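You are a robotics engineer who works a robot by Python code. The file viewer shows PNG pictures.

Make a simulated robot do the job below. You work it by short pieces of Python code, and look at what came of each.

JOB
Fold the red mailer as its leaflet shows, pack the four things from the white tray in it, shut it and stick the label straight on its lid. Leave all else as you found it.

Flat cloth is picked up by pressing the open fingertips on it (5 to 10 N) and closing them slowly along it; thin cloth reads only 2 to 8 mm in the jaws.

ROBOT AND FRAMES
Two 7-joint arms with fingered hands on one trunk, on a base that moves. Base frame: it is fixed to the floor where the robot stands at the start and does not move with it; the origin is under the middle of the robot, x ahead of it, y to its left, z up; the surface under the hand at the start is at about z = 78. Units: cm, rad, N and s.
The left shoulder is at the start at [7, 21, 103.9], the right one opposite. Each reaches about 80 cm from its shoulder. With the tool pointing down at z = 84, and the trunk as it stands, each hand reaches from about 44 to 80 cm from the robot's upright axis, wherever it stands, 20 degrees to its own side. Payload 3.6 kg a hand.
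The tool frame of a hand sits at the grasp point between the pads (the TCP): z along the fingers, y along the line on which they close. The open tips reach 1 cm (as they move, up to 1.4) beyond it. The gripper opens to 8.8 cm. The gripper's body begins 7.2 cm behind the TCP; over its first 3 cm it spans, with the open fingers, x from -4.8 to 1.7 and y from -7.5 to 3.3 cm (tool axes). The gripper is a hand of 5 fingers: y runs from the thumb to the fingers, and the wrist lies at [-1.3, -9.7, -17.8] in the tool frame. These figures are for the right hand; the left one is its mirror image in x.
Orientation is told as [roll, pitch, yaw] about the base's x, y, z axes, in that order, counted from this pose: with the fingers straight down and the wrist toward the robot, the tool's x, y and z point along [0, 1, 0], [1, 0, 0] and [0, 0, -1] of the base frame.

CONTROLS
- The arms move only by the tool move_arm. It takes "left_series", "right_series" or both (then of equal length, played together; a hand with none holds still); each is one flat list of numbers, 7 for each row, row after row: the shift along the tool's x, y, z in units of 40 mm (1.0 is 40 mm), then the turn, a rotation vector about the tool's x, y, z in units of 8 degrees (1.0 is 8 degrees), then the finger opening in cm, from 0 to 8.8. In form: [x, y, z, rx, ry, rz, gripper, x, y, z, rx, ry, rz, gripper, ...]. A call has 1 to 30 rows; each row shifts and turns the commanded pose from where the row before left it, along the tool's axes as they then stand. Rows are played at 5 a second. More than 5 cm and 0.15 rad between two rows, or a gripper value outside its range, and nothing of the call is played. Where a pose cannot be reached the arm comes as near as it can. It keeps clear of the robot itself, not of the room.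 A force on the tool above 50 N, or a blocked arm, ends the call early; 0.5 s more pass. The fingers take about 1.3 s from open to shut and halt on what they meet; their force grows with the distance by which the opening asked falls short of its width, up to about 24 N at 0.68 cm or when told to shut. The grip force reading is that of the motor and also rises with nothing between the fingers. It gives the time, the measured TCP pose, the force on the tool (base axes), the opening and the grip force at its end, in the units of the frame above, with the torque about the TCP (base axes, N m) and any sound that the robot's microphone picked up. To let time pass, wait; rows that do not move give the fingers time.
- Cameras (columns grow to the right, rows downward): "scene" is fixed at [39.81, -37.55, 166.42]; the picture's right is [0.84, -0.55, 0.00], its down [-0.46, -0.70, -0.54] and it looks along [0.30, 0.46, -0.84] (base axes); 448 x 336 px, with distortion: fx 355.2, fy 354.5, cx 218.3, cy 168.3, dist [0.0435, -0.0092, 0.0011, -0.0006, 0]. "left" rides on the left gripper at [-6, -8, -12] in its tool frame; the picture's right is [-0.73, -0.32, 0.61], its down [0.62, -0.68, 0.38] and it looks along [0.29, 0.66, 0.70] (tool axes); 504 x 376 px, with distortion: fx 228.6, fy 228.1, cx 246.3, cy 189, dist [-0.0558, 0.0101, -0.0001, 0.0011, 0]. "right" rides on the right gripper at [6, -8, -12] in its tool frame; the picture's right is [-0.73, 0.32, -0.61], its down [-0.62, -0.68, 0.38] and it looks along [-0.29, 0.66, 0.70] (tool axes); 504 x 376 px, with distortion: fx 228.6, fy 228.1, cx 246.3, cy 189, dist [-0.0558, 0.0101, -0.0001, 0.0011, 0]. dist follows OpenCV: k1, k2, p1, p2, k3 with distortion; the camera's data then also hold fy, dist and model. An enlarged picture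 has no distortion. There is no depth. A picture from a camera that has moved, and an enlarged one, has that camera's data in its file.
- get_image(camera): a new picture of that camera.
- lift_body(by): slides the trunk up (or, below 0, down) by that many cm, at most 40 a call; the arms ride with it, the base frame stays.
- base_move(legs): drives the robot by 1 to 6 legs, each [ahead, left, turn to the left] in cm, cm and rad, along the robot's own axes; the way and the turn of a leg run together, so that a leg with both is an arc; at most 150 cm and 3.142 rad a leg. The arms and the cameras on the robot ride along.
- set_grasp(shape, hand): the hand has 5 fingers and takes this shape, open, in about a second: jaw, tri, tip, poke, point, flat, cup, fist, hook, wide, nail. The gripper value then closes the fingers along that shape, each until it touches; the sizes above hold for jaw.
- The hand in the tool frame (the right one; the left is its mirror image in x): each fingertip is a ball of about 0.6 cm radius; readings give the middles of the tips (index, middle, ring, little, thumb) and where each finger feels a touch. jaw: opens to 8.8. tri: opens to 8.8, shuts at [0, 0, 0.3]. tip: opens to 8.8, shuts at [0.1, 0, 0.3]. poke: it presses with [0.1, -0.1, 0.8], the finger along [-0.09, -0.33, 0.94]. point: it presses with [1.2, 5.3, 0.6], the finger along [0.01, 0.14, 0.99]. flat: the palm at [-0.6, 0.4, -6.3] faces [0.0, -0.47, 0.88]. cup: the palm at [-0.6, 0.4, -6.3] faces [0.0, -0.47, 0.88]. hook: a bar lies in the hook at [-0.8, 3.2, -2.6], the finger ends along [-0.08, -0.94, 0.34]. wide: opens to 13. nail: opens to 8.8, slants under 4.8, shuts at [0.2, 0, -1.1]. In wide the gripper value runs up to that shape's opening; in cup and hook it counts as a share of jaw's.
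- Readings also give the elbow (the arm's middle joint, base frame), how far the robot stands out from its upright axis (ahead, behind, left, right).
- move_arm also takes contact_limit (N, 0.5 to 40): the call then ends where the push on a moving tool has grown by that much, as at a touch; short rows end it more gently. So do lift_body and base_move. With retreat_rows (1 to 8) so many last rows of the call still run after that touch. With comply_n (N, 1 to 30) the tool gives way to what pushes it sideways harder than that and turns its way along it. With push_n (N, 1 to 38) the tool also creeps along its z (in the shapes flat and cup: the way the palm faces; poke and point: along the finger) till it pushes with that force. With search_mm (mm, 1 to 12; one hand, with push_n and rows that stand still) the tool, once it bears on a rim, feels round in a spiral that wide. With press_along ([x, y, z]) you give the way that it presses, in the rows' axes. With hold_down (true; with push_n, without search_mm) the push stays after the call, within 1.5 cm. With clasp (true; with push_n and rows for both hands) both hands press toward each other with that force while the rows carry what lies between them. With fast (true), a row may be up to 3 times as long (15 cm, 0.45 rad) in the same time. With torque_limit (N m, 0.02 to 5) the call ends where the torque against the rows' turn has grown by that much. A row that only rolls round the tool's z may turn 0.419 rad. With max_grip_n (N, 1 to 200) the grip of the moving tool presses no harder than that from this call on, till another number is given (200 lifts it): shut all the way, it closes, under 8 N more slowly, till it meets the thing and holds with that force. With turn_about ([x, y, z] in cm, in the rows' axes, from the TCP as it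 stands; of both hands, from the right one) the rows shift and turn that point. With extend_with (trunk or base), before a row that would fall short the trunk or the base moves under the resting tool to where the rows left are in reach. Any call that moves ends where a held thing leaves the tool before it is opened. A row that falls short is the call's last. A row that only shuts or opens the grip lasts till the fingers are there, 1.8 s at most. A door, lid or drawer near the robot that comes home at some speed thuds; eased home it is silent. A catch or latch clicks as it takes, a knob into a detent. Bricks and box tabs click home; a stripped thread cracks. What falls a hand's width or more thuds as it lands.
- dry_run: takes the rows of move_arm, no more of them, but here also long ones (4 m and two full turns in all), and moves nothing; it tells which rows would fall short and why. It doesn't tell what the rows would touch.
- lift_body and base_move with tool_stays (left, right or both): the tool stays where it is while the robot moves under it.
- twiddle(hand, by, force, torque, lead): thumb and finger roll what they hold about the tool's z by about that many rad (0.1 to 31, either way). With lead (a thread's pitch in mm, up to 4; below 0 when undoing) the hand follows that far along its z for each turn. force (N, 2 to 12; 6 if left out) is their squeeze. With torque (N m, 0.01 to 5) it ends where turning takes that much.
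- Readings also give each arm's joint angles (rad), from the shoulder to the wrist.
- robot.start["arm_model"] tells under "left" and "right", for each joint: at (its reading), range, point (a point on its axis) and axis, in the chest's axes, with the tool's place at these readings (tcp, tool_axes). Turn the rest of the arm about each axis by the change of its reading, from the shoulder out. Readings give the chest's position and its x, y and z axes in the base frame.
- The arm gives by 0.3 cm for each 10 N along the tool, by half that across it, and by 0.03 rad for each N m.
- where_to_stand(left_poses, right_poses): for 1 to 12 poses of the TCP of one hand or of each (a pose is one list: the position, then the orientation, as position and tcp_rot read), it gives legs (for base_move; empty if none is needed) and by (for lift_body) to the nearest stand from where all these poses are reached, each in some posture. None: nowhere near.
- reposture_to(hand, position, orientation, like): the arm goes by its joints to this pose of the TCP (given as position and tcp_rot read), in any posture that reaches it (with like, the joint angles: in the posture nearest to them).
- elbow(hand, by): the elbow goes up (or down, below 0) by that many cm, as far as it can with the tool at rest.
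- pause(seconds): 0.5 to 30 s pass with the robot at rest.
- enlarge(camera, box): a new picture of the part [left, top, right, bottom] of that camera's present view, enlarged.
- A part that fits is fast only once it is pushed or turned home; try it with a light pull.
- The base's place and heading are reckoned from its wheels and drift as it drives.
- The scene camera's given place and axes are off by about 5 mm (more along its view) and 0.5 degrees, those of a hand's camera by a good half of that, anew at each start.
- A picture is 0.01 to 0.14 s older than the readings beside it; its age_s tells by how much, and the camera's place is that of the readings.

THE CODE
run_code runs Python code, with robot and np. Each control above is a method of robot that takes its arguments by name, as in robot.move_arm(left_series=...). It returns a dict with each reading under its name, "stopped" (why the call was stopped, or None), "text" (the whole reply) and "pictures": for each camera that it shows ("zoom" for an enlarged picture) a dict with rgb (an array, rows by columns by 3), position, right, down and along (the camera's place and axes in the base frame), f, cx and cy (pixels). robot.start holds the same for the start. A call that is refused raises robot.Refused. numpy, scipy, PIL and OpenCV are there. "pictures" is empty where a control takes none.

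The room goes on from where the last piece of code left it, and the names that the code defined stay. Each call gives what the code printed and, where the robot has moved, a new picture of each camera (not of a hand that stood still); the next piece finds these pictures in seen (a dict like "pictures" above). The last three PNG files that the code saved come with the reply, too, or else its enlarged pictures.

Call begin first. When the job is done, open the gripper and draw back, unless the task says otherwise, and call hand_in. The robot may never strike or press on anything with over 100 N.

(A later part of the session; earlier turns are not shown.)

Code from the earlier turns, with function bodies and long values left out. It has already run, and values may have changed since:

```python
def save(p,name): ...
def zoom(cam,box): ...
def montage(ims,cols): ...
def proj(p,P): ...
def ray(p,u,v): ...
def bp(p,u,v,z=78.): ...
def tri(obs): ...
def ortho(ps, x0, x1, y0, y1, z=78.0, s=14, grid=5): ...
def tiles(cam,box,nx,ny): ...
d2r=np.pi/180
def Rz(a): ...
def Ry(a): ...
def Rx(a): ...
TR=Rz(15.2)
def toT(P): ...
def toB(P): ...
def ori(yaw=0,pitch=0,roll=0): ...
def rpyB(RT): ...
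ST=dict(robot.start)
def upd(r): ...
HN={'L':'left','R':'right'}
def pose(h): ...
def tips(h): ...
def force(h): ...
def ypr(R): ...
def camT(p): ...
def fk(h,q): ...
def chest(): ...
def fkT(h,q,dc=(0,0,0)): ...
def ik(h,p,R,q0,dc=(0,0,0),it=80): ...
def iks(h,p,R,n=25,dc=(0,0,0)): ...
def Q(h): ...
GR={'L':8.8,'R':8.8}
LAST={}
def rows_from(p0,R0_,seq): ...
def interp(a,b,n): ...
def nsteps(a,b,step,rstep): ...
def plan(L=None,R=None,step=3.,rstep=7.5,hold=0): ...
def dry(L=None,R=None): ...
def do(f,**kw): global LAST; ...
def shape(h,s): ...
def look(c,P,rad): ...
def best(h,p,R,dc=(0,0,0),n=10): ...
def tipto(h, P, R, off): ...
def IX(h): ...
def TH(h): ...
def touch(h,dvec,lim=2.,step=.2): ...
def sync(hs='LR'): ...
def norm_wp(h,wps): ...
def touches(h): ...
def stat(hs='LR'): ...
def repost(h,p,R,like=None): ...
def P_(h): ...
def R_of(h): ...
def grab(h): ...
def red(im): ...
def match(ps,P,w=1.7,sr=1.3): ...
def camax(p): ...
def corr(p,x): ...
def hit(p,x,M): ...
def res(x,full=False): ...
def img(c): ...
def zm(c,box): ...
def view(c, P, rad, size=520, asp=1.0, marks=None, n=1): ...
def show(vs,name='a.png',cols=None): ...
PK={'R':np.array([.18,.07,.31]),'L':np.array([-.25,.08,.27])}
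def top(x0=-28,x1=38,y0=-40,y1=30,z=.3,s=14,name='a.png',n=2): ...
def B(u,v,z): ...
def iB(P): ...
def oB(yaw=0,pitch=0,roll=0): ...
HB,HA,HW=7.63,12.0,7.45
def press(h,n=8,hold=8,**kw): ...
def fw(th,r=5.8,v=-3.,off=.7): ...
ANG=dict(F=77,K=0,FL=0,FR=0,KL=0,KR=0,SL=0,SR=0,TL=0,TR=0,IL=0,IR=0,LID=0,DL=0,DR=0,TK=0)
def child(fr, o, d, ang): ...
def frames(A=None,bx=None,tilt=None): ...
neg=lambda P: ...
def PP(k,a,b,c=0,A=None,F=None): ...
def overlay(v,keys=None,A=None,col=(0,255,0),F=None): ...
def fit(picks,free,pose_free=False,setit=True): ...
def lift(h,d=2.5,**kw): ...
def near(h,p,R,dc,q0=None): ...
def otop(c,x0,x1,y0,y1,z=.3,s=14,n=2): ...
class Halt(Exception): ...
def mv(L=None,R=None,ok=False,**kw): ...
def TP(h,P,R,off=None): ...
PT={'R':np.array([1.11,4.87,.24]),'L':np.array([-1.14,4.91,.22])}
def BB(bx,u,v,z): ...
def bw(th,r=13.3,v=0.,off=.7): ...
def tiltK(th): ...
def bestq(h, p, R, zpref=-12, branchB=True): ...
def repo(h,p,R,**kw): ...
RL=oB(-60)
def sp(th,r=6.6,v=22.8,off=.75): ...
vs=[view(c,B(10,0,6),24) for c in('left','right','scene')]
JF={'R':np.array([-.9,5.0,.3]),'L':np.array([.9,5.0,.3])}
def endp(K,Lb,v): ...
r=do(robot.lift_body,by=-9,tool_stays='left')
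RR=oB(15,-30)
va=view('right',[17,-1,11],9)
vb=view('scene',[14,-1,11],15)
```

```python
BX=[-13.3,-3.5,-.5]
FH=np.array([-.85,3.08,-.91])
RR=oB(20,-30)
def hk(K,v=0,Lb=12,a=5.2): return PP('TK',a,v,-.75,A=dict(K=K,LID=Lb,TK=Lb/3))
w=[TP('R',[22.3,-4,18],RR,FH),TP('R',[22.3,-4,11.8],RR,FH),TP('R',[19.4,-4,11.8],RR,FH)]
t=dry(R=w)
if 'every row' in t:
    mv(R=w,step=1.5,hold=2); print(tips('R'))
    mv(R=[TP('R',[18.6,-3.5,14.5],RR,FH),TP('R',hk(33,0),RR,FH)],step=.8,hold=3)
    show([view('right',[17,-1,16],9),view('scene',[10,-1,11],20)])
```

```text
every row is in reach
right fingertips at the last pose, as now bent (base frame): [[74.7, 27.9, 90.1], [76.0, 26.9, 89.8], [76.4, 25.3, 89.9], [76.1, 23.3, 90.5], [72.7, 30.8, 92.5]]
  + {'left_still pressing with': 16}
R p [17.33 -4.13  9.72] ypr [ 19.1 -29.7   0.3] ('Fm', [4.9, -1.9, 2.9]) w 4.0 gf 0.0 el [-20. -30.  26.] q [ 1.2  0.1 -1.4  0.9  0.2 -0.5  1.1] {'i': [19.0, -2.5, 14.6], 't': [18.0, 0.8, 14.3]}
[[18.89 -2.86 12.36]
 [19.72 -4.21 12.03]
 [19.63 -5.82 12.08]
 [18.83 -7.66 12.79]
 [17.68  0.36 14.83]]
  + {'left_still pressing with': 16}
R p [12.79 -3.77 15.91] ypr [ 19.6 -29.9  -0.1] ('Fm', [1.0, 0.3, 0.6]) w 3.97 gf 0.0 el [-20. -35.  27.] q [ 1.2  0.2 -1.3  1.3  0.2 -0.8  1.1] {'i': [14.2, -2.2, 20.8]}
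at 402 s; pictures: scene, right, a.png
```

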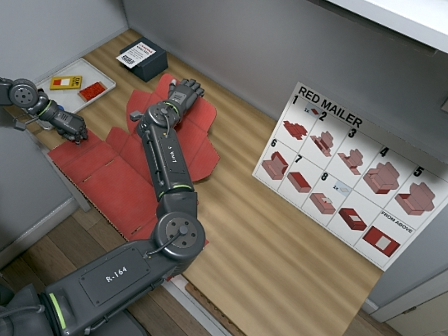

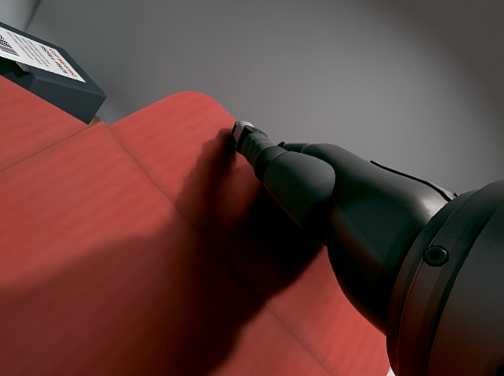

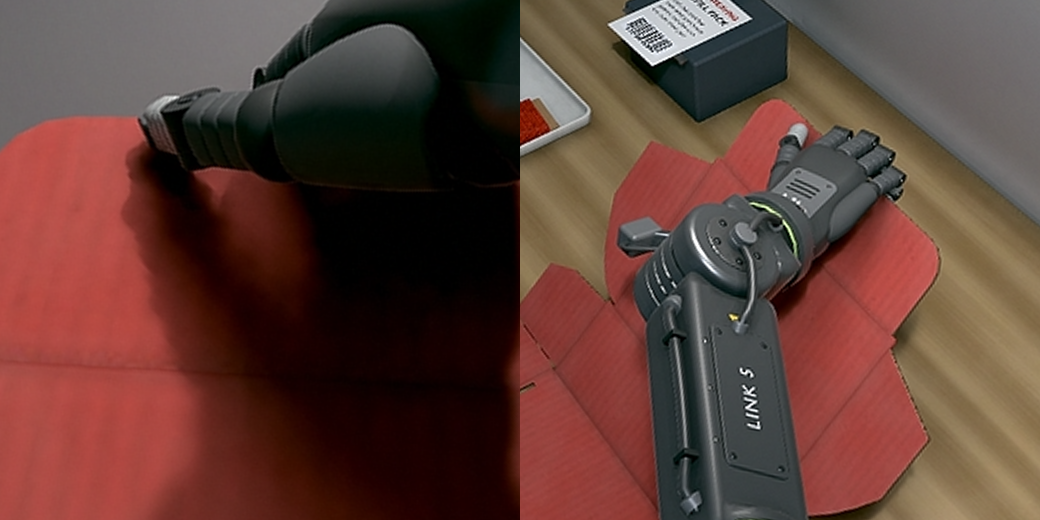

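```python
stat('L'); print(tips('R'))
va=view('left',B(0,8,0),13); vb=view('scene',B(4,0,4),28,size=700)
show([overlay(va,A=dict(K=42,LID=0)),overlay(vb,A=dict(K=42,LID=0))])
save(otop('left',-24,0,-22,22,s=20),'b.png')
```

```text
L p [-11.98  19.91   1.19] ypr [-59.9  -0.2   0. ] ('Fm', [-3.2, 1.6, 16.5]) w 0.0 gf 0.1 el [-40.  40.  30.] q [ 0.8  1.3 -1.3  1.8  1.8 -0.7 -0.8] {'i': [-12.2, 19.4, 0.3]}
[[14.15 -2.56 18.57]
 [15.16 -3.82 18.24]
 [15.08 -5.43 18.29]
 [14.29 -7.27 19.  ]
 [13.09  0.74 20.95]]
at 402 s; pictures: a.png, b.png
```

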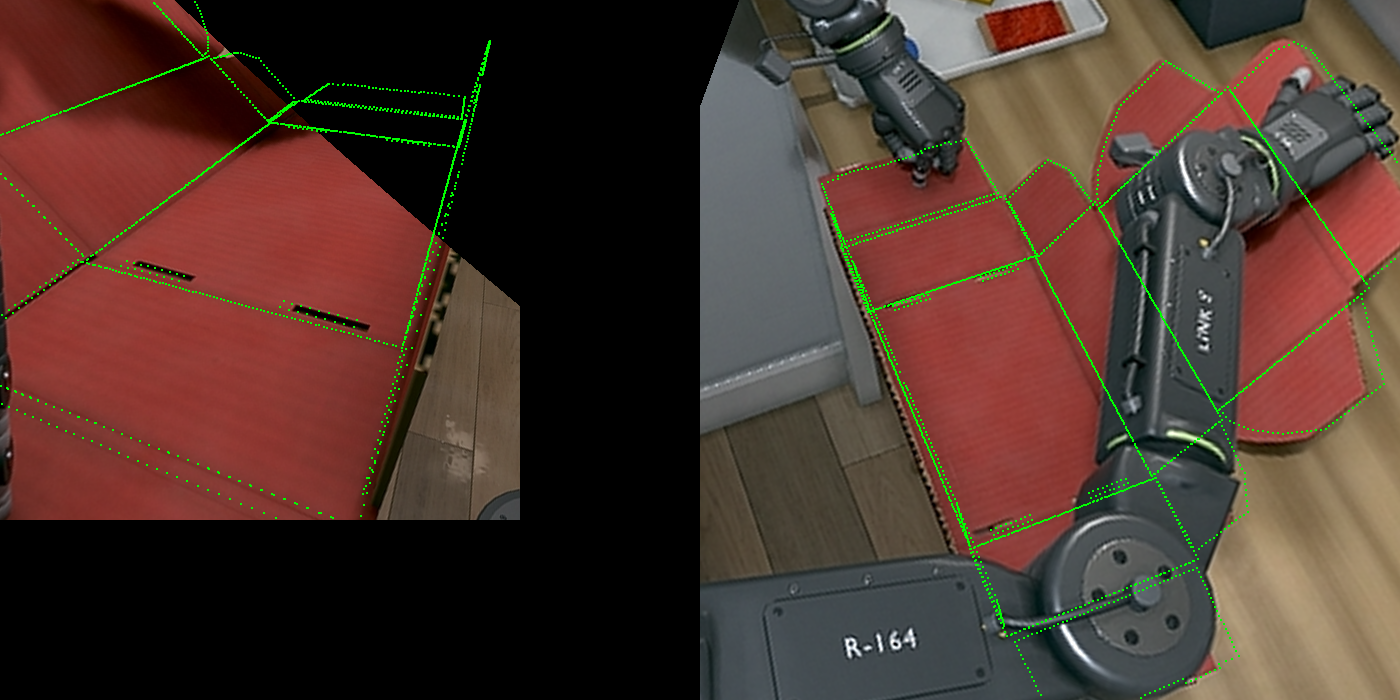

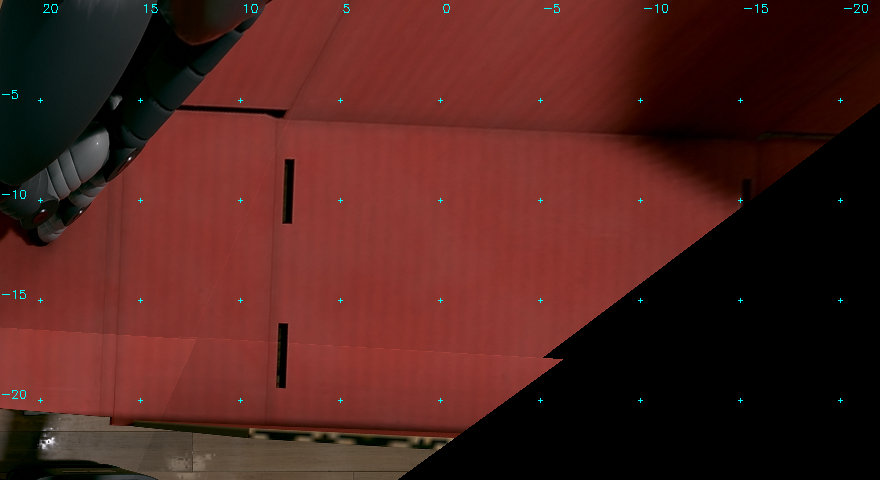

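```python
BX=[-14.1,-3.7,-2.2]
def arc(phi,r,v): return B(HB+r*np.cos(phi*d2r),v,.33+r*np.sin(phi*d2r))
for phi,r_,v,yaw,pt in[(50,27.6,2,18,-30),(62,27.2,3,18,-28),(75,26.7,4,20,-24),(88,26.5,4,24,-18),(100,26.5,4,30,-12)]:
    mv(R=TP('R',arc(phi,r_,v),oB(yaw,pt),FH),step=1.2,hold=3)
stat('L')
va=view('left',B(6,8,6),12); vb=view('scene',B(4,0,10),28); vc=view('right',arc(100,22,4),10)
show([overlay(x,A=dict(K=92,LID=13,TK=4)) for x in(va,vb,vc)])
```

```text
+ {'left_still pressing with': 16}
R p [ 8.96 -2.51 19.22] ypr [ 15.9 -29.8   0.1] ('Fm', [0.4, -0.2, 0.3]) w 3.97 gf 0.0 el [-20. -35.  28.] q [ 1.2  0.2 -1.3  1.5  0.2 -1.1  1.2] {'i': [10.6, -1.0, 24.0]}
  + {'left_still pressing with': 16}
R p [ 3.82 -1.28 22.05] ypr [ 15.7 -28.1  -0. ] ('Fm', [1.0, -0.9, 0.0]) w 3.97 gf 0.0 el [-20. -35.  29.] q [ 1.2  0.2 -1.3  1.7  0.2 -1.3  1.2] {'i': [5.6, 0.4, 27.0]}
  + {'left_still pressing with': 16}
R p [-1.96 -0.28 24.09] ypr [ 18.  -23.9  -0. ] ('Fm', [0.5, -0.8, -0.6]) w 3.97 gf 0.1 el [-19. -35.  32.] q [ 1.4  0.2 -1.4  1.9  0.4 -1.4  1.3] {'i': [-0.6, 1.0, 26.6], 't': [-0.5, 4.4, 28.9]}
  + {'left_still pressing with': 16}
R p [-8.17 -0.35 24.93] ypr [ 22.3 -18.3  -0.1] ('Fm', [1.0, -0.8, 0.1]) w 3.97 gf 0.0 el [-18. -36.  40.] q [ 1.6  0.3 -1.6  2.   0.7 -1.4  1.5] {'i': [-6.7, 1.2, 27.0], 't': [-6.9, 4.6, 29.4]}
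  + {'left_still pressing with': 16}
R p [-13.93  -0.39  25.05] ypr [ 28.2 -12.2  -0. ] ('Fm', [1.2, -0.3, -0.7]) w 3.98 gf 0.0 el [-19. -36.  44.] q [ 1.8  0.3 -1.7  2.2  0.9 -1.3  1.6] {'i': [-12.5, 1.4, 26.5], 't': [-12.6, 4.8, 29.4]}
L p [-11.87  19.68   1.27] ypr [-60.   -0.3   0. ] ('Fm', [-2.5, 0.3, 16.2]) w 0.0 gf 0.1 el [-40.  40.  30.] q [ 0.8  1.3 -1.3  1.8  1.8 -0.7 -0.8] {'i': [-11.8, 18.8, 0.4]}
at 411 s; pictures: scene, right, a.png
```

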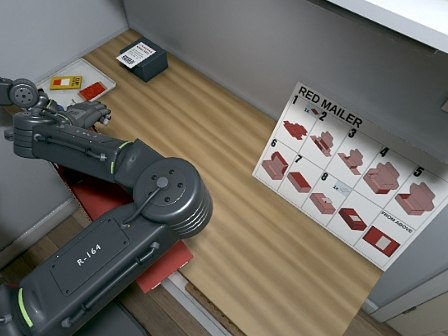

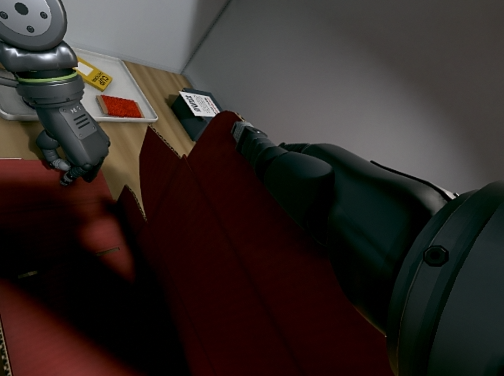

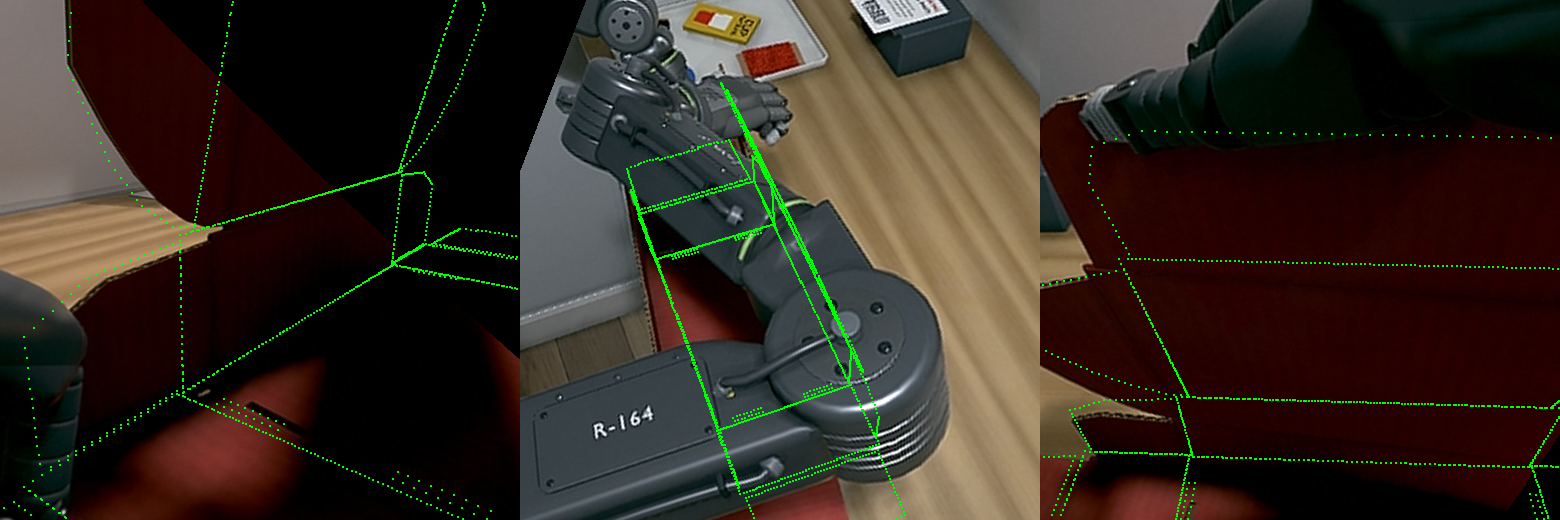

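```python
def gam(im,g=.55): return (255*(im/255.)**g).astype(np.uint8)
show([gam(otop('left',-28,-2,-20,24,s=18)),gam(otop('right',-28,-2,-20,24,s=18))],cols=1)
```

```text
at 411 s; pictures: a.png
```

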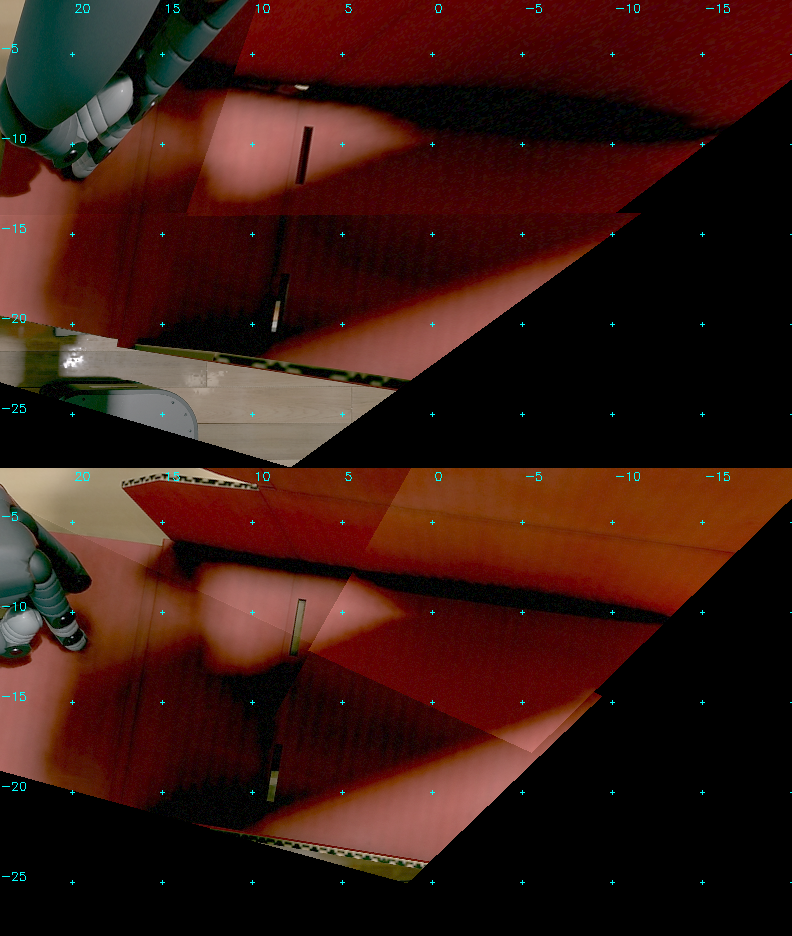

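```python
BX=[-16.6,-3.35,-9.4]
mv(R=[TP('R',arc(phi,r_,2),ori(yaw,pt),FH) for phi,r_,yaw,pt in[(88,26.8,20,-18),(75,27.2,15,-24),(62,27.6,10,-28),(52,28.3,10,-30)]],step=2,hold=3)
mv(R=[TP('R',arc(50,31.5,2),ori(10,-30),FH),TP('R',arc(60,34,0),ori(15,-25),FH)],step=1.5,hold=3)
ANG.update(K=61,LID=-3,TK=0)
va=view('left',B(6,8,6),12); vb=view('scene',B(4,0,10),28); vc=view('right',arc(60,18,4),14)
show([overlay(x) for x in(va,vb,vc)])
```

```text
+ {'left_still pressing with': 16}
R p [ 6.04 -4.97 20.24] ypr [ 10.2 -30.    0.1] ('Fm', [0.4, 0.2, 0.0]) w 3.98 gf 0.1 el [-19. -35.  43.] q [ 1.8  0.2 -2.   1.7  0.4 -1.1  1.9] 
  + {'left_still pressing with': 16}
R p [ 4.96 -7.16 27.47] ypr [ 15.2 -24.9   0.1] ('Fm', [-0.1, -0.1, -0.2]) w 3.98 gf 0.0 el [-21. -39.  48.] q [ 2.   0.4 -2.   1.8  0.7 -0.9  1.7]
at 417 s; pictures: scene, right, a.png
```

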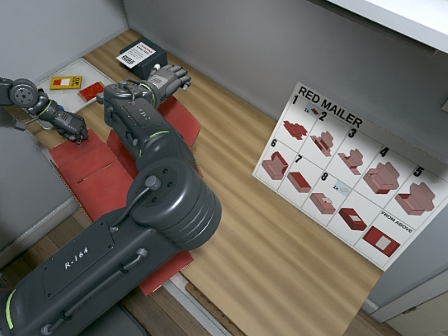

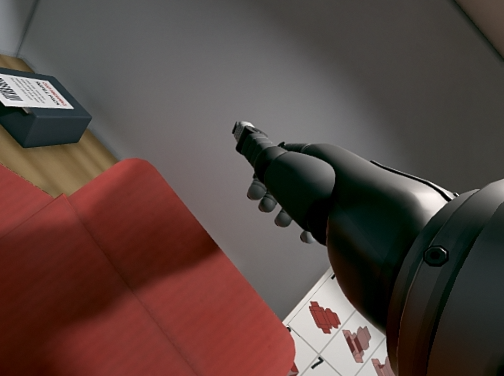

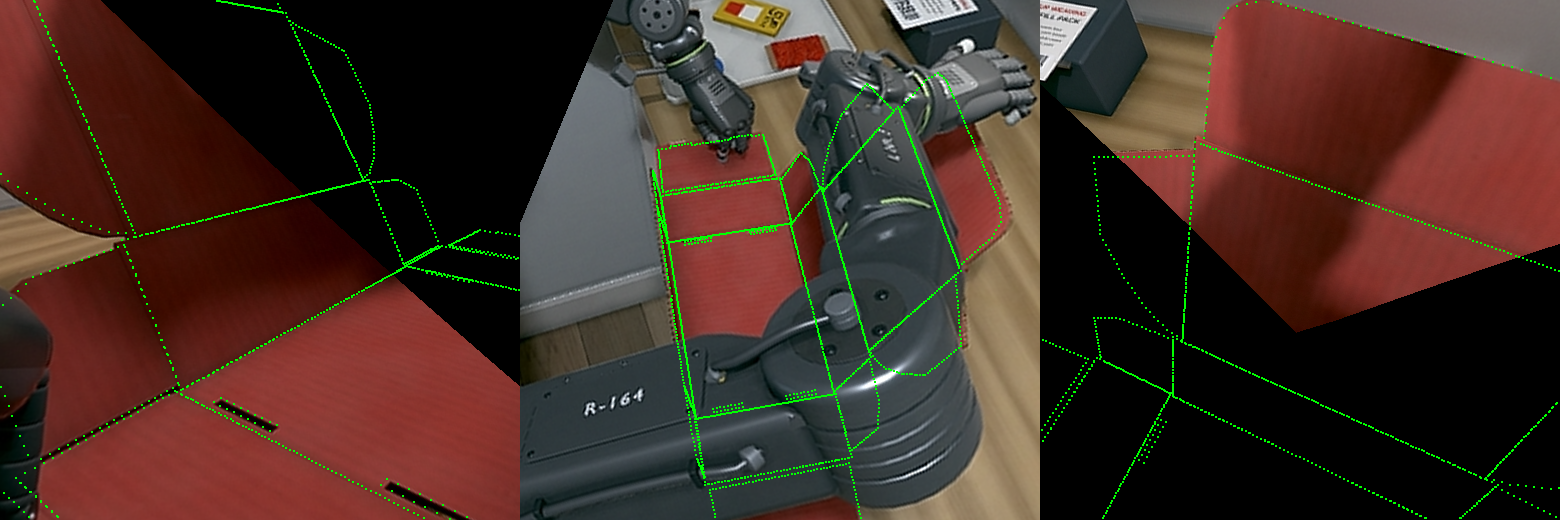

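```python
mv(R=([-8,-22,27],ori(25,-15)))
sync('L'); mv(L=(P_('L')+[0,0,2],None),step=.4,hold=2,quiet=True); sync('L')
mv(L=([-15,12,12],ori(-25,-10)),step=2.5)
shape('L','point'); shape('R','point'); do(robot.pause,seconds=.7); sync()
vb=view('scene',B(4,0,6),24); va=view('left',B(4,0,2),14)
show([overlay(x) for x in(va,vb)])
RL,RR=ori(-15,-10),ori(15,-10)
wl=[TP('L',B(4,8,8),RL,PT['L']),TP('L',B(6.3,8,1.3),RL,PT['L'])]; wr=[TP('R',B(4,-8,8),RR,PT['R']),TP('R',B(6.3,-8,1.3),RR,PT['R'])]
dry(L=wl,R=wr);
```

```text
+ {'left_still pressing with': 16}
R p [ -7.69 -22.19  27.04] ypr [ 24.8 -15.3   0.2] ('F', [0.3, -0.2, -0.1]) w 3.98 gf 0.0 el [-33. -55.  48.] q [ 2.2  1.  -2.2  2.3  0.9 -0.8  1.3] 
  off L [-0.05  0.19 -0.69] 0.5
L p [-15.05  11.96  12.04] ypr [-25.2 -10.3  -0.3] ('F', [0.6, -0.4, -0.3]) w 0.0 gf 0.0 el [-44.  41.  33.] q [ 0.8  1.4 -1.1  2.4  0.6 -0.8  0.9] 
every row is in reach
left fingertips at the last pose, as now bent (base frame): [[46.8, 26.5, 79.6], [40.1, 28.3, 83.3], [39.9, 29.6, 83.6], [39.8, 30.6, 84.0], [43.7, 26.1, 81.4]]
right fingertips at the last pose, as now bent (base frame): [[48.2, 10.7, 79.6], [43.6, 5.7, 83.3], [44.0, 4.5, 83.8], [44.4, 3.6, 84.1], [45.5, 9.5, 81.4]]
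at 426 s; pictures: scene, right, left, a.png
```

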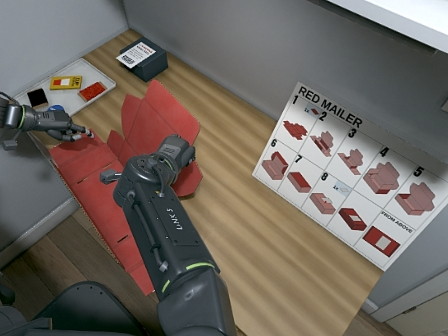

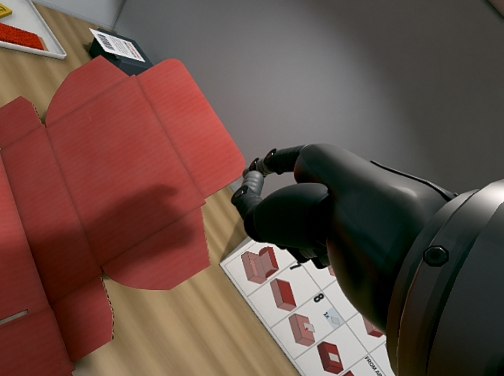

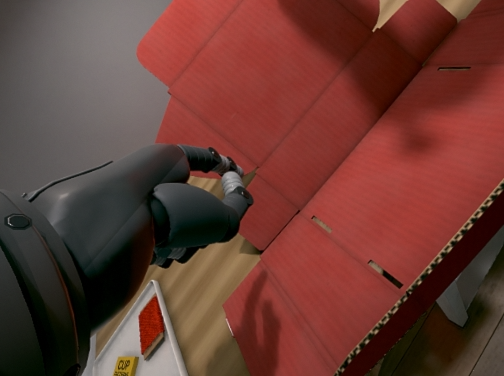

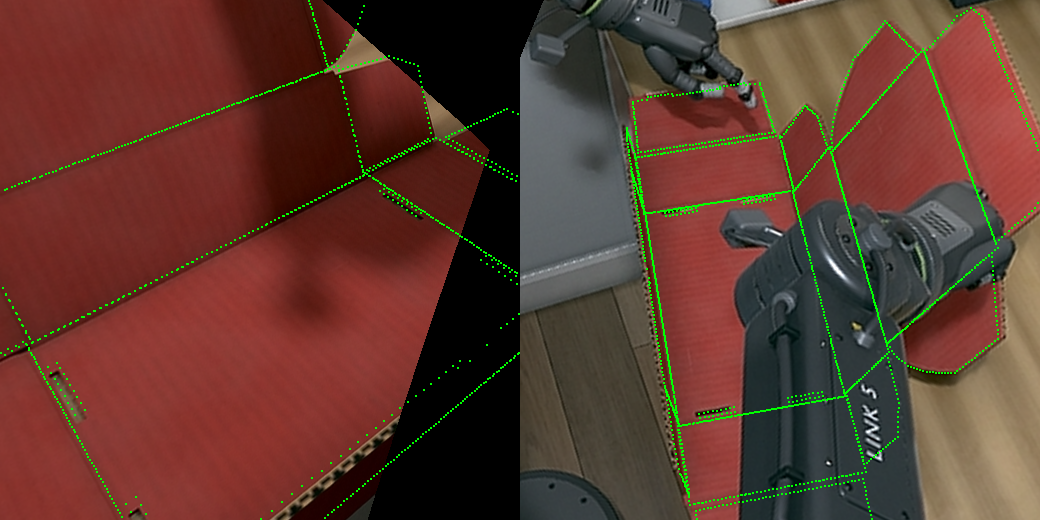

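```python
RL,RR=ori(-15,-4),ori(15,-4)
mv(L=[TP('L',B(4,8.5,11),RL,PT['L']),TP('L',B(6.,8.5,1.4),RL,PT['L'])],R=[TP('R',B(4,-8.5,13),RR,PT['R']),TP('R',B(6.,-8.5,1.4),RR,PT['R'])],step=2.5,hold=2)
print(iB(tips('L')[0]),iB(tips('R')[0]))
bx0=np.array(BX); bx1=np.array([-9,-3.5,0.])
wl=[TP('L',BB(bx0+(bx1-bx0)*s,7.45,8.5,1.4),RL,PT['L']) for s in (0,.5,1)]; wr=[TP('R',BB(bx0+(bx1-bx0)*s,7.45,-8.5,1.4),RR,PT['R']) for s in (0,.5,1)]
mv(L=wl,R=wr,step=.7,hold=3)
BX=[-9,-3.5,0.]
mv(L=[(P_('L')+[-2,0,3],None),(P_('L')+[-4,8,10],ori(-40,0))],R=[(P_('R')+[-2,0,3],None),([-8,-30,16],ori(25,-10))],step=2.5,hold=2)
top(-24,10,-34,28,s=14,name='b.png');
show([overlay(view('scene',B(4,0,8),24)),overlay(view('left',B(4,0,2),14)),overlay(view('right',B(4,0,6),18))])
```

```text
L p [-13.92   6.46   1.18] ypr [-15.   -4.    0.4] ('Fm', [0.2, 0.0, -0.9]) w 8.1 gf 0.1 el [-38.  36.  23.] q [ 0.6  1.  -1.3  2.2  0.3 -1.1  1.1] 
R p [-16.66 -15.09   1.16] ypr [15.3 -3.8 -0.1] ('Fm', [0.9, 0.3, -0.6]) w 0.0 gf 0.1 el [-20. -43.  35.] q [ 1.5  0.5 -2.3  2.2  0.3 -1.2  2. ] 
[6.19 8.38 1.56] [ 6.05 -8.42  1.45]
L p [-6.11  7.22  1.33] ypr [-15.   -4.    0.4] ('Fm', [-0.3, -0.2, 0.1]) w 8.1 gf 0.1 el [-34.  34.  24.] q [ 0.8  0.9 -1.2  2.   0.4 -1.   1. ] 
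R p [ -6.05 -14.5    1.25] ypr [15.3 -3.8  0.1] ('Fm', [0.0, 0.2, -0.2]) w 0.0 gf 0.0 el [-21. -43.  34.] q [ 1.5  0.5 -2.1  1.9  0.4 -1.   1.7] 
L p [-10.21  15.1   11.32] ypr [-39.9   0.    0.1] ('Fm', [-0.5, 0.2, 0.1]) w 8.1 gf 0.0 el [-40.  40.  33.] q [ 1.   1.3 -1.2  2.1  1.3 -0.8  0.1] 
R p [ -8.06 -30.25  16.1 ] ypr [25.3 -9.8  0. ] ('Fm', [-0.2, -0.3, 0.3]) w 0.0 gf 0.0 el [-37. -59.  40.] q [ 1.9  1.2 -2.2  2.3  0.8 -0.7  1. ]
at 437 s; pictures: scene, right, left, b.png, a.png
```

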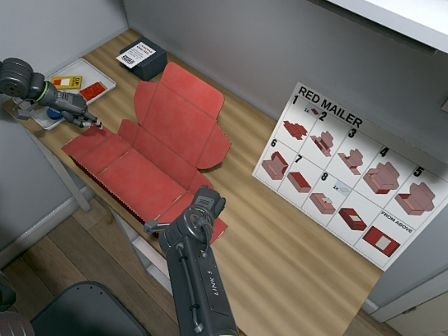

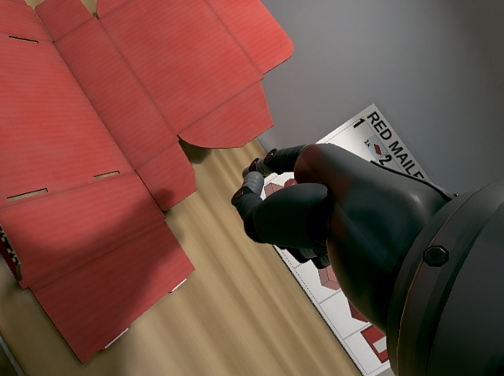

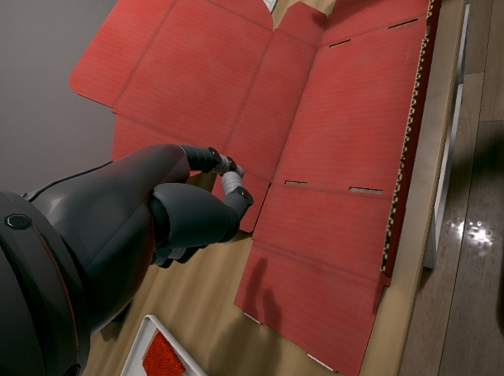

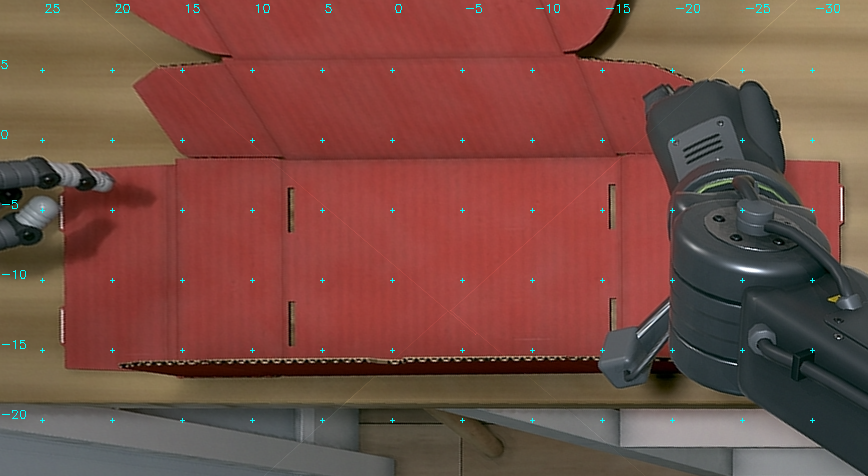

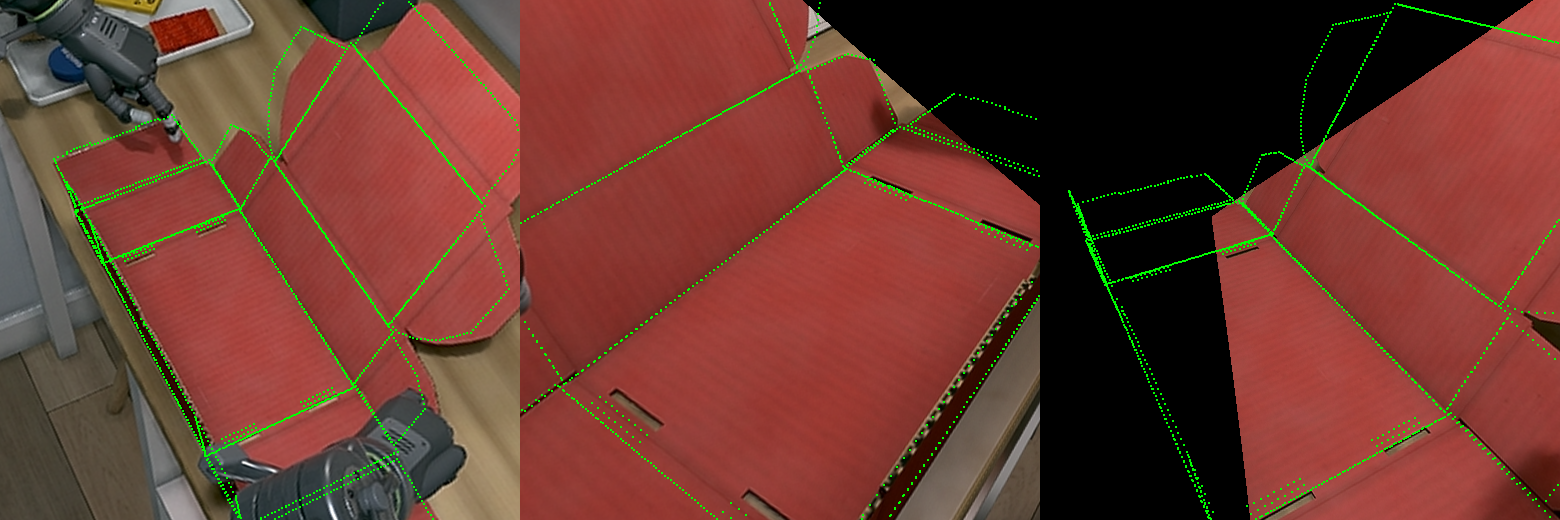

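```python
BX=[-8.9,-4.25,.6]; ANG.update(K=58,LID=-3)
shape('L','fist'); shape('L','poke'); GR['L']=0.; shape('R','hook'); GR['R']=8.8; sync(); print(IX('L'))
RL=oB(-60)
mv(L=[TP('L',B(0,23.2,5),RL,PK['L']),TP('L',B(0,23.2,1.3),RL,PK['L'])],step=2.5,hold=1,quiet=True)
press('L',20,hold=12,hold_down=True)
mv(R=[([-4,-20,28],ori(20,-25)),TP('R',arc(60,34,5),oB(12,-28),FH)],hold=2)
r=do(robot.elbow,hand='right',by=-10); stat('R')
show([overlay(view('right',arc(56,26,6),9)),overlay(view('scene',B(10,0,12),24))])
w=[TP('R',arc(phi,r_,7),oB(yaw,pt),FH) for phi,r_,yaw,pt in[(51,31,12,-30),(50,27.2,12,-30),(62,27,15,-28),(80,26.5,18,-22),(100,26.2,25,-12),(120,25.8,36,-5),(143,25.6,48,0)]]
dry(R=w);
```

```text
[-0.22  0.02  0.28]
  + {'left_still pressing with': 20}
L p [-8.93 19.27  1.06] ypr [-59.5  -0.1   0.3] ('Fm', [2.2, -0.4, 16.8]) w 0.0 gf 0.1 el [-38.  38.  29.] q [ 0.9  1.2 -1.3  1.7  1.7 -0.7 -0.8] {'i': [-9.2, 18.9, 0.3]}
  + {'left_still pressing with': 20}
R p [13.45  1.27 27.35] ypr [ 12.7 -28.1  -0.1] ('Fm', [0.7, 0.3, 0.2]) w 4.01 gf 0.0 el [-18. -28.  42.] q [ 1.7  0.  -1.8  1.2  0.7 -0.9  1.4] 
R p [13.4   1.37 27.44] ypr [ 12.6 -28.1  -0.3] ('F', [0.2, 0.3, -0.2]) w 4.01 gf 0.0 el [-19. -27.  32.] q [ 1.4 -0.  -1.2  1.2  0.3 -1.1  1. ] 
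every row is in reach
right fingertips at the last pose, as now bent (base frame): [[33.0, 23.0, 94.1], [34.5, 22.6, 93.6], [35.7, 21.4, 94.0], [36.8, 20.0, 95.2], [30.6, 25.7, 96.2]]
at 452 s; pictures: scene, right, left, a.png
```

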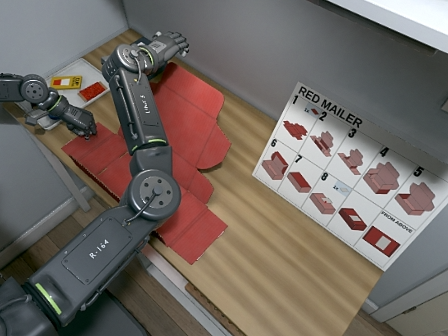

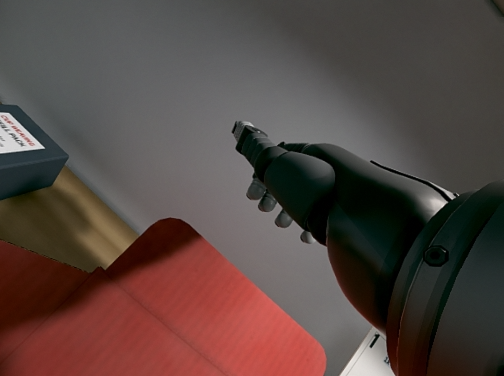

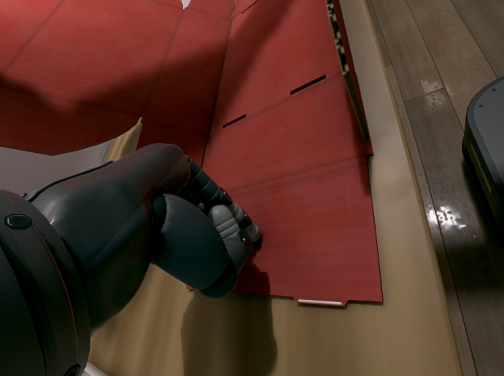

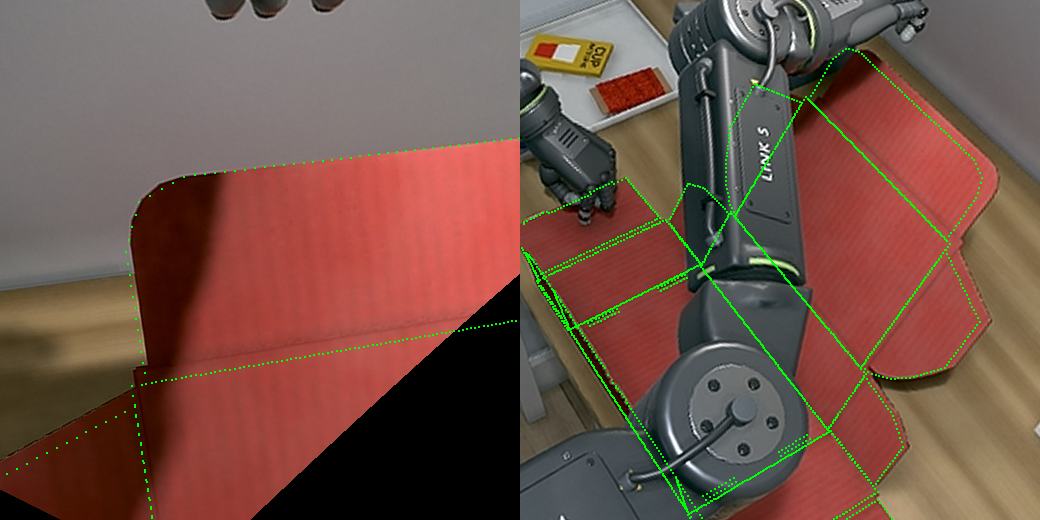

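```python
mv(R=w[:2],step=1.5,hold=1)
mv(R=w[2:],step=3.5,hold=2)
v1=view('left',B(4,12,4),9)
mv(R=[TP('R',arc(phi,r_,7),oB(yaw,pt),FH) for phi,r_,yaw,pt in[(120,25.8,36,-5),(100,26.2,25,-12),(80,26.8,18,-22)]],step=3.5,hold=6)
v2=view('left',B(4,12,4),9)
ANG.update(K=88,LID=0)
show([gam(overlay(v1,A=dict(K=133,LID=13)),.7),gam(overlay(v2),.7),gam(overlay(view('right',arc(88,18,6),14)),.7)])
```

```text
+ {'left_still pressing with': 20}
R p [13.95  3.49 19.  ] ypr [ 12.2 -30.3  -0.3] ('F', [5.9, 0.8, 6.3]) w 3.98 gf 0.0 el [-19. -26.  32.] q [ 1.3 -0.1 -1.5  1.   0.2 -0.9  1.3] {'i': [15.8, 4.4, 21.7], 'r': [16.2, 1.5, 22.2], 'l': [15.4, -0.4, 21.9]}
  + {'left_still pressing with': 20}
R p [-23.77   1.18  14.77] ypr [47.4  0.  -1. ] ('Fm', [7.0, 13.9, 1.3]) w 3.87 gf 0.1 el [-18. -32.  40.] q [ 1.7  0.2 -1.8  2.3  0.8 -1.2  1.5] {'m': [-20.4, 3.6, 15.6], 'r': [-20.2, 1.7, 16.2], 'l': [-20.2, 0.2, 17.2]}
  off R [ 0.69  0.32 -0.06] 1.6
  + {'left_still pressing with': 20}
R p [ 0.89  2.81 24.29] ypr [ 19.5 -21.2  -1.9] ('Fm', [-0.1, -2.0, 0.0]) w 3.87 gf 0.1 el [-18. -31.  43.] q [ 1.8  0.1 -1.8  1.6  0.7 -1.1  1.5] {'i': [3.0, 3.9, 26.6], 'm': [3.4, 2.9, 26.5], 'r': [3.8, 1.3, 27.0], 'l': [3.7, -1.1, 27.3]}
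  off R [ 0.23 -0.08 -0.44] 1.9
at 463 s; pictures: scene, right, a.png
```

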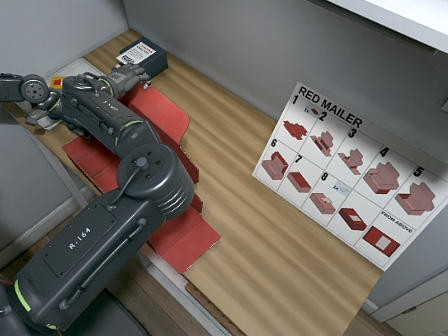

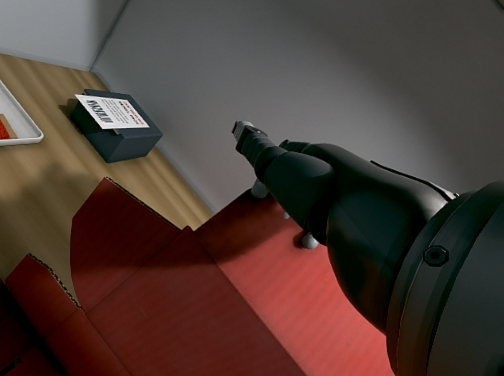

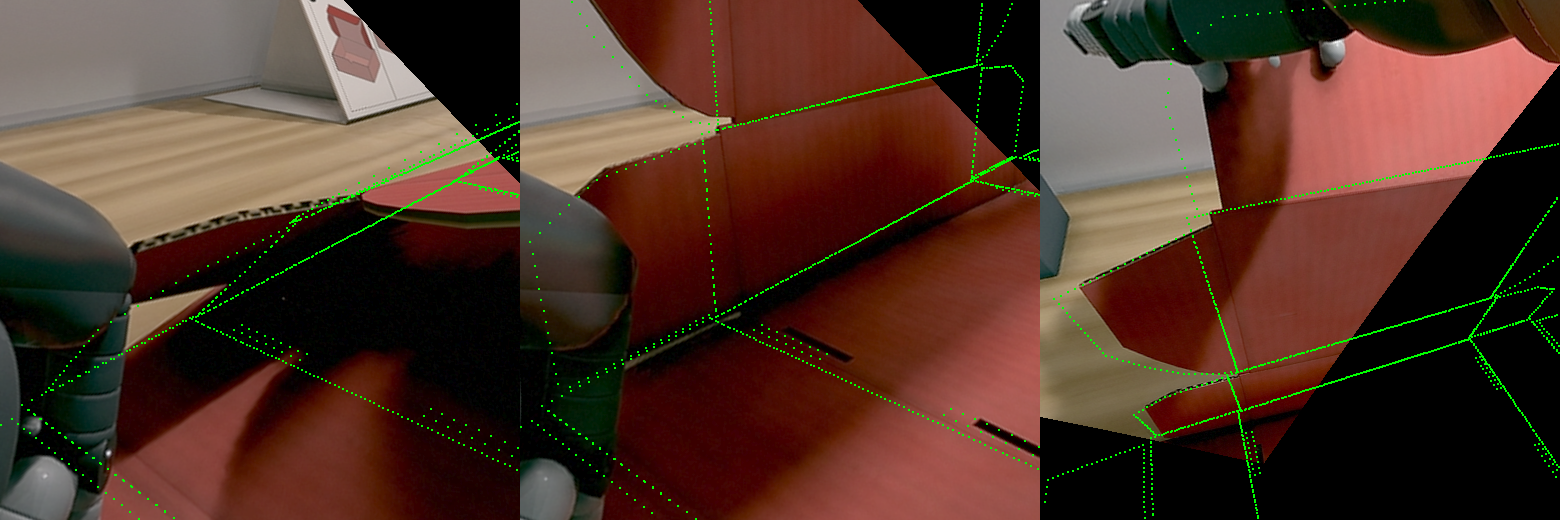

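```python
print(tips('R')); print(LAST['text'][:1500])
c=tips('R')[1]
show([gam(view('right',c,6)['rgb'],.7),view('scene',c,11),gam(view('left',B(8,6,12),12)['rgb'],.7)])
```

```text
[[ 2.35  4.01 26.97]
 [ 3.41  2.94 26.15]
 [ 3.52  1.26 26.46]
 [ 3.16 -0.76 27.61]
 [ 1.84  7.69 28.95]]
clock: 462.3
left_position: [42.55, 41.95, 79.25]
left_tcp_rot: [0.005, -0.003, -0.775]
left_ft_force: [-2.3, -1.4, 19.1]
left_mean force: [-2.03, -1.42, 19.45]
left_still pressing with: 20
left_ft_torque: [-0.17, -0.03, -0.04]
left_width: 0.0
left_finger_force: 0.0
left_shape: poke
left_fingertips: [[-0.18, 0.26, 0.3], [0.8, -0.29, -3.88], [2.08, -0.6, -4.69], [3.12, -0.77, -5.11], [-0.52, -0.23, -3.46]]
left_touch: [[-0.35, 0.62, 0.94], -, -, -, -]
left_joint angles: [0.855, 1.187, -1.265, 1.681, 1.756, -0.723, -0.833]
left_elbow: [9.13, 52.47, 107.23]
right_position: [56.32, 28.54, 102.29]
right_tcp_rot: [-0.033, -0.37, 0.605]
right_ft_force: [-0.1, -3.3, 0.9]
right_mean force: [0.39, -2.0, 0.0]
right_ft_torque: [-0.83, -0.08, 0.05]
right_width: 3.87
right_finger_force: 0.1
right_shape: hook
right_fingertips: [[0.59, 2.63, -1.88], [-0.74, 2.93, -0.83], [-2.38, 2.62, -1.23], [-4.21, 2.09, -2.61], [4.17, 4.04, -3.57]]
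right_touch: [[0.24, 3.01, -1.3], [-0.78, 3.07, -1.19], [-2.45, 3.11, -1.59], [-4.66, 2.34, -2.21], -]
right_joint angles: [1.756, 0.117, -1.787, 1.644, 0.691, -1.145, 1.515]
right_elbow: [46.67, -9.28, 120.64]
right joints allow a turn about the tool's z of: [1.047, -0.873]
trunk travel left (down, up): [-69.3, 24.7]
robot x, y, heading: [4.83, 1.51, 0.275]
stands out: [62.0, 26.7, 55.1, 27.8]
chest position: [4.88, 1.35, 115.81]
chest axes: [[0.962, 0.2731, -0.0002], [-0.2731, 0.962, 0.0003], [0.0003, -0.0002, 1.0]]
at 463 s; pictures: a.png
```

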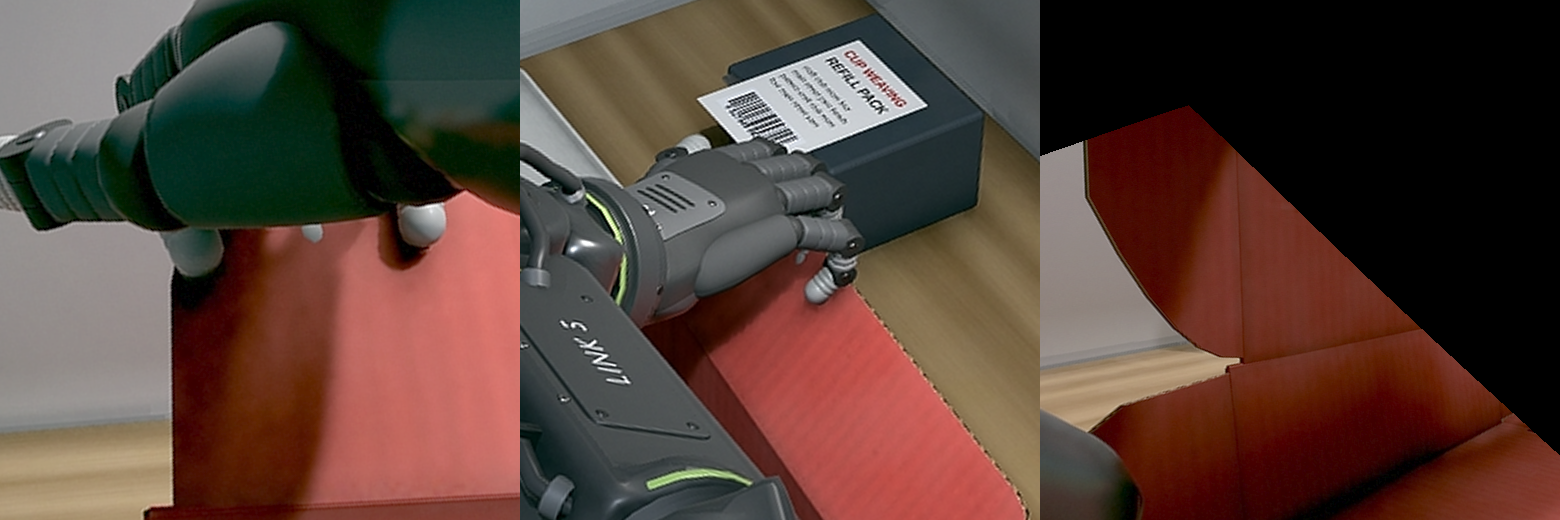

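```python
def ft(h): 
    n=HN[h]; return (np.array(LAST.get(n+'_mean force',ST[n+'_ft_force']))@TR).round(1), (np.array(ST[n+'_ft_torque'])@TR).round(2)
c=tips('R')[1].copy()
R1=Rx(-2.5)@R_of('R')
mv(R=TP('R',c+[0,-.2,.2],R1,FH),step=.3,rstep=1,hold=4); print(ft('R'))
for gval in (8.0,7.0):
    mv(R=(None,None,gval),hold=5); print(ft('R'),ST['right_fingertips'])
show([gam(view('right',c,6)['rgb'],.7),view('scene',c,11)])
```

```text
+ {'left_still pressing with': 20}
R p [ 0.79  3.11 24.24] ypr [ 19.5 -21.5  -1.7] ('Fm', [-0.1, 3.0, 2.8]) w 3.88 gf 0.0 el [-18. -31.  43.] q [ 1.8  0.1 -1.8  1.7  0.7 -1.1  1.5] {'i': [3.0, 4.4, 26.5], 'm': [3.4, 3.3, 26.6], 'r': [3.5, 1.8, 26.9], 'l': [3.6, -0.7, 27.5]}
  off R [ 0.04  0.45 -0.11] 0.9
(array([-0.1,  3. ,  2.8]), array([0.47, 0.09, 0.22]))
  + {'left_still pressing with': 20}
R p [ 0.83  2.78 24.17] ypr [ 19.2 -21.4  -2.4] ('Fm', [0.1, 1.4, 0.3]) w 3.16 gf 0.7 el [-18. -31.  43.] q [ 1.8  0.1 -1.8  1.7  0.7 -1.2  1.5] {'i': [2.5, 3.9, 26.9], 'm': [2.5, 2.5, 26.6], 'r': [2.4, 1.0, 26.7], 'l': [3.0, -0.6, 27.4]}
(array([0.1, 1.4, 0.3]), array([0.02, 0.  , 0.  ])) [[0.69, 2.1, -2.45], [-0.9, 2.32, -1.25], [-2.38, 1.95, -1.58], [-3.78, 1.23, -2.99], [3.96, 4.13, -3.46]]
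  + {'left_still pressing with': 20}
R p [ 0.88  2.95 24.28] ypr [ 19.4 -21.6  -1.3] ('Fm', [0.1, 2.9, 0.9]) w 3.26 gf 0.1 el [-18. -32.  43.] q [ 1.7  0.1 -1.8  1.7  0.7 -1.1  1.5] {'i': [2.3, 4.0, 26.6], 'm': [2.4, 2.7, 26.3], 'r': [2.5, 1.2, 26.5]}
(array([0.1, 2.9, 0.9]), array([0.75, 0.06, 0.33])) [[0.72, 1.82, -2.03], [-0.9, 2.19, -1.14], [-2.39, 1.76, -1.51], [-3.74, 1.15, -2.96], [4.06, 3.99, -3.49]]
at 469 s; pictures: scene, right, a.png
```

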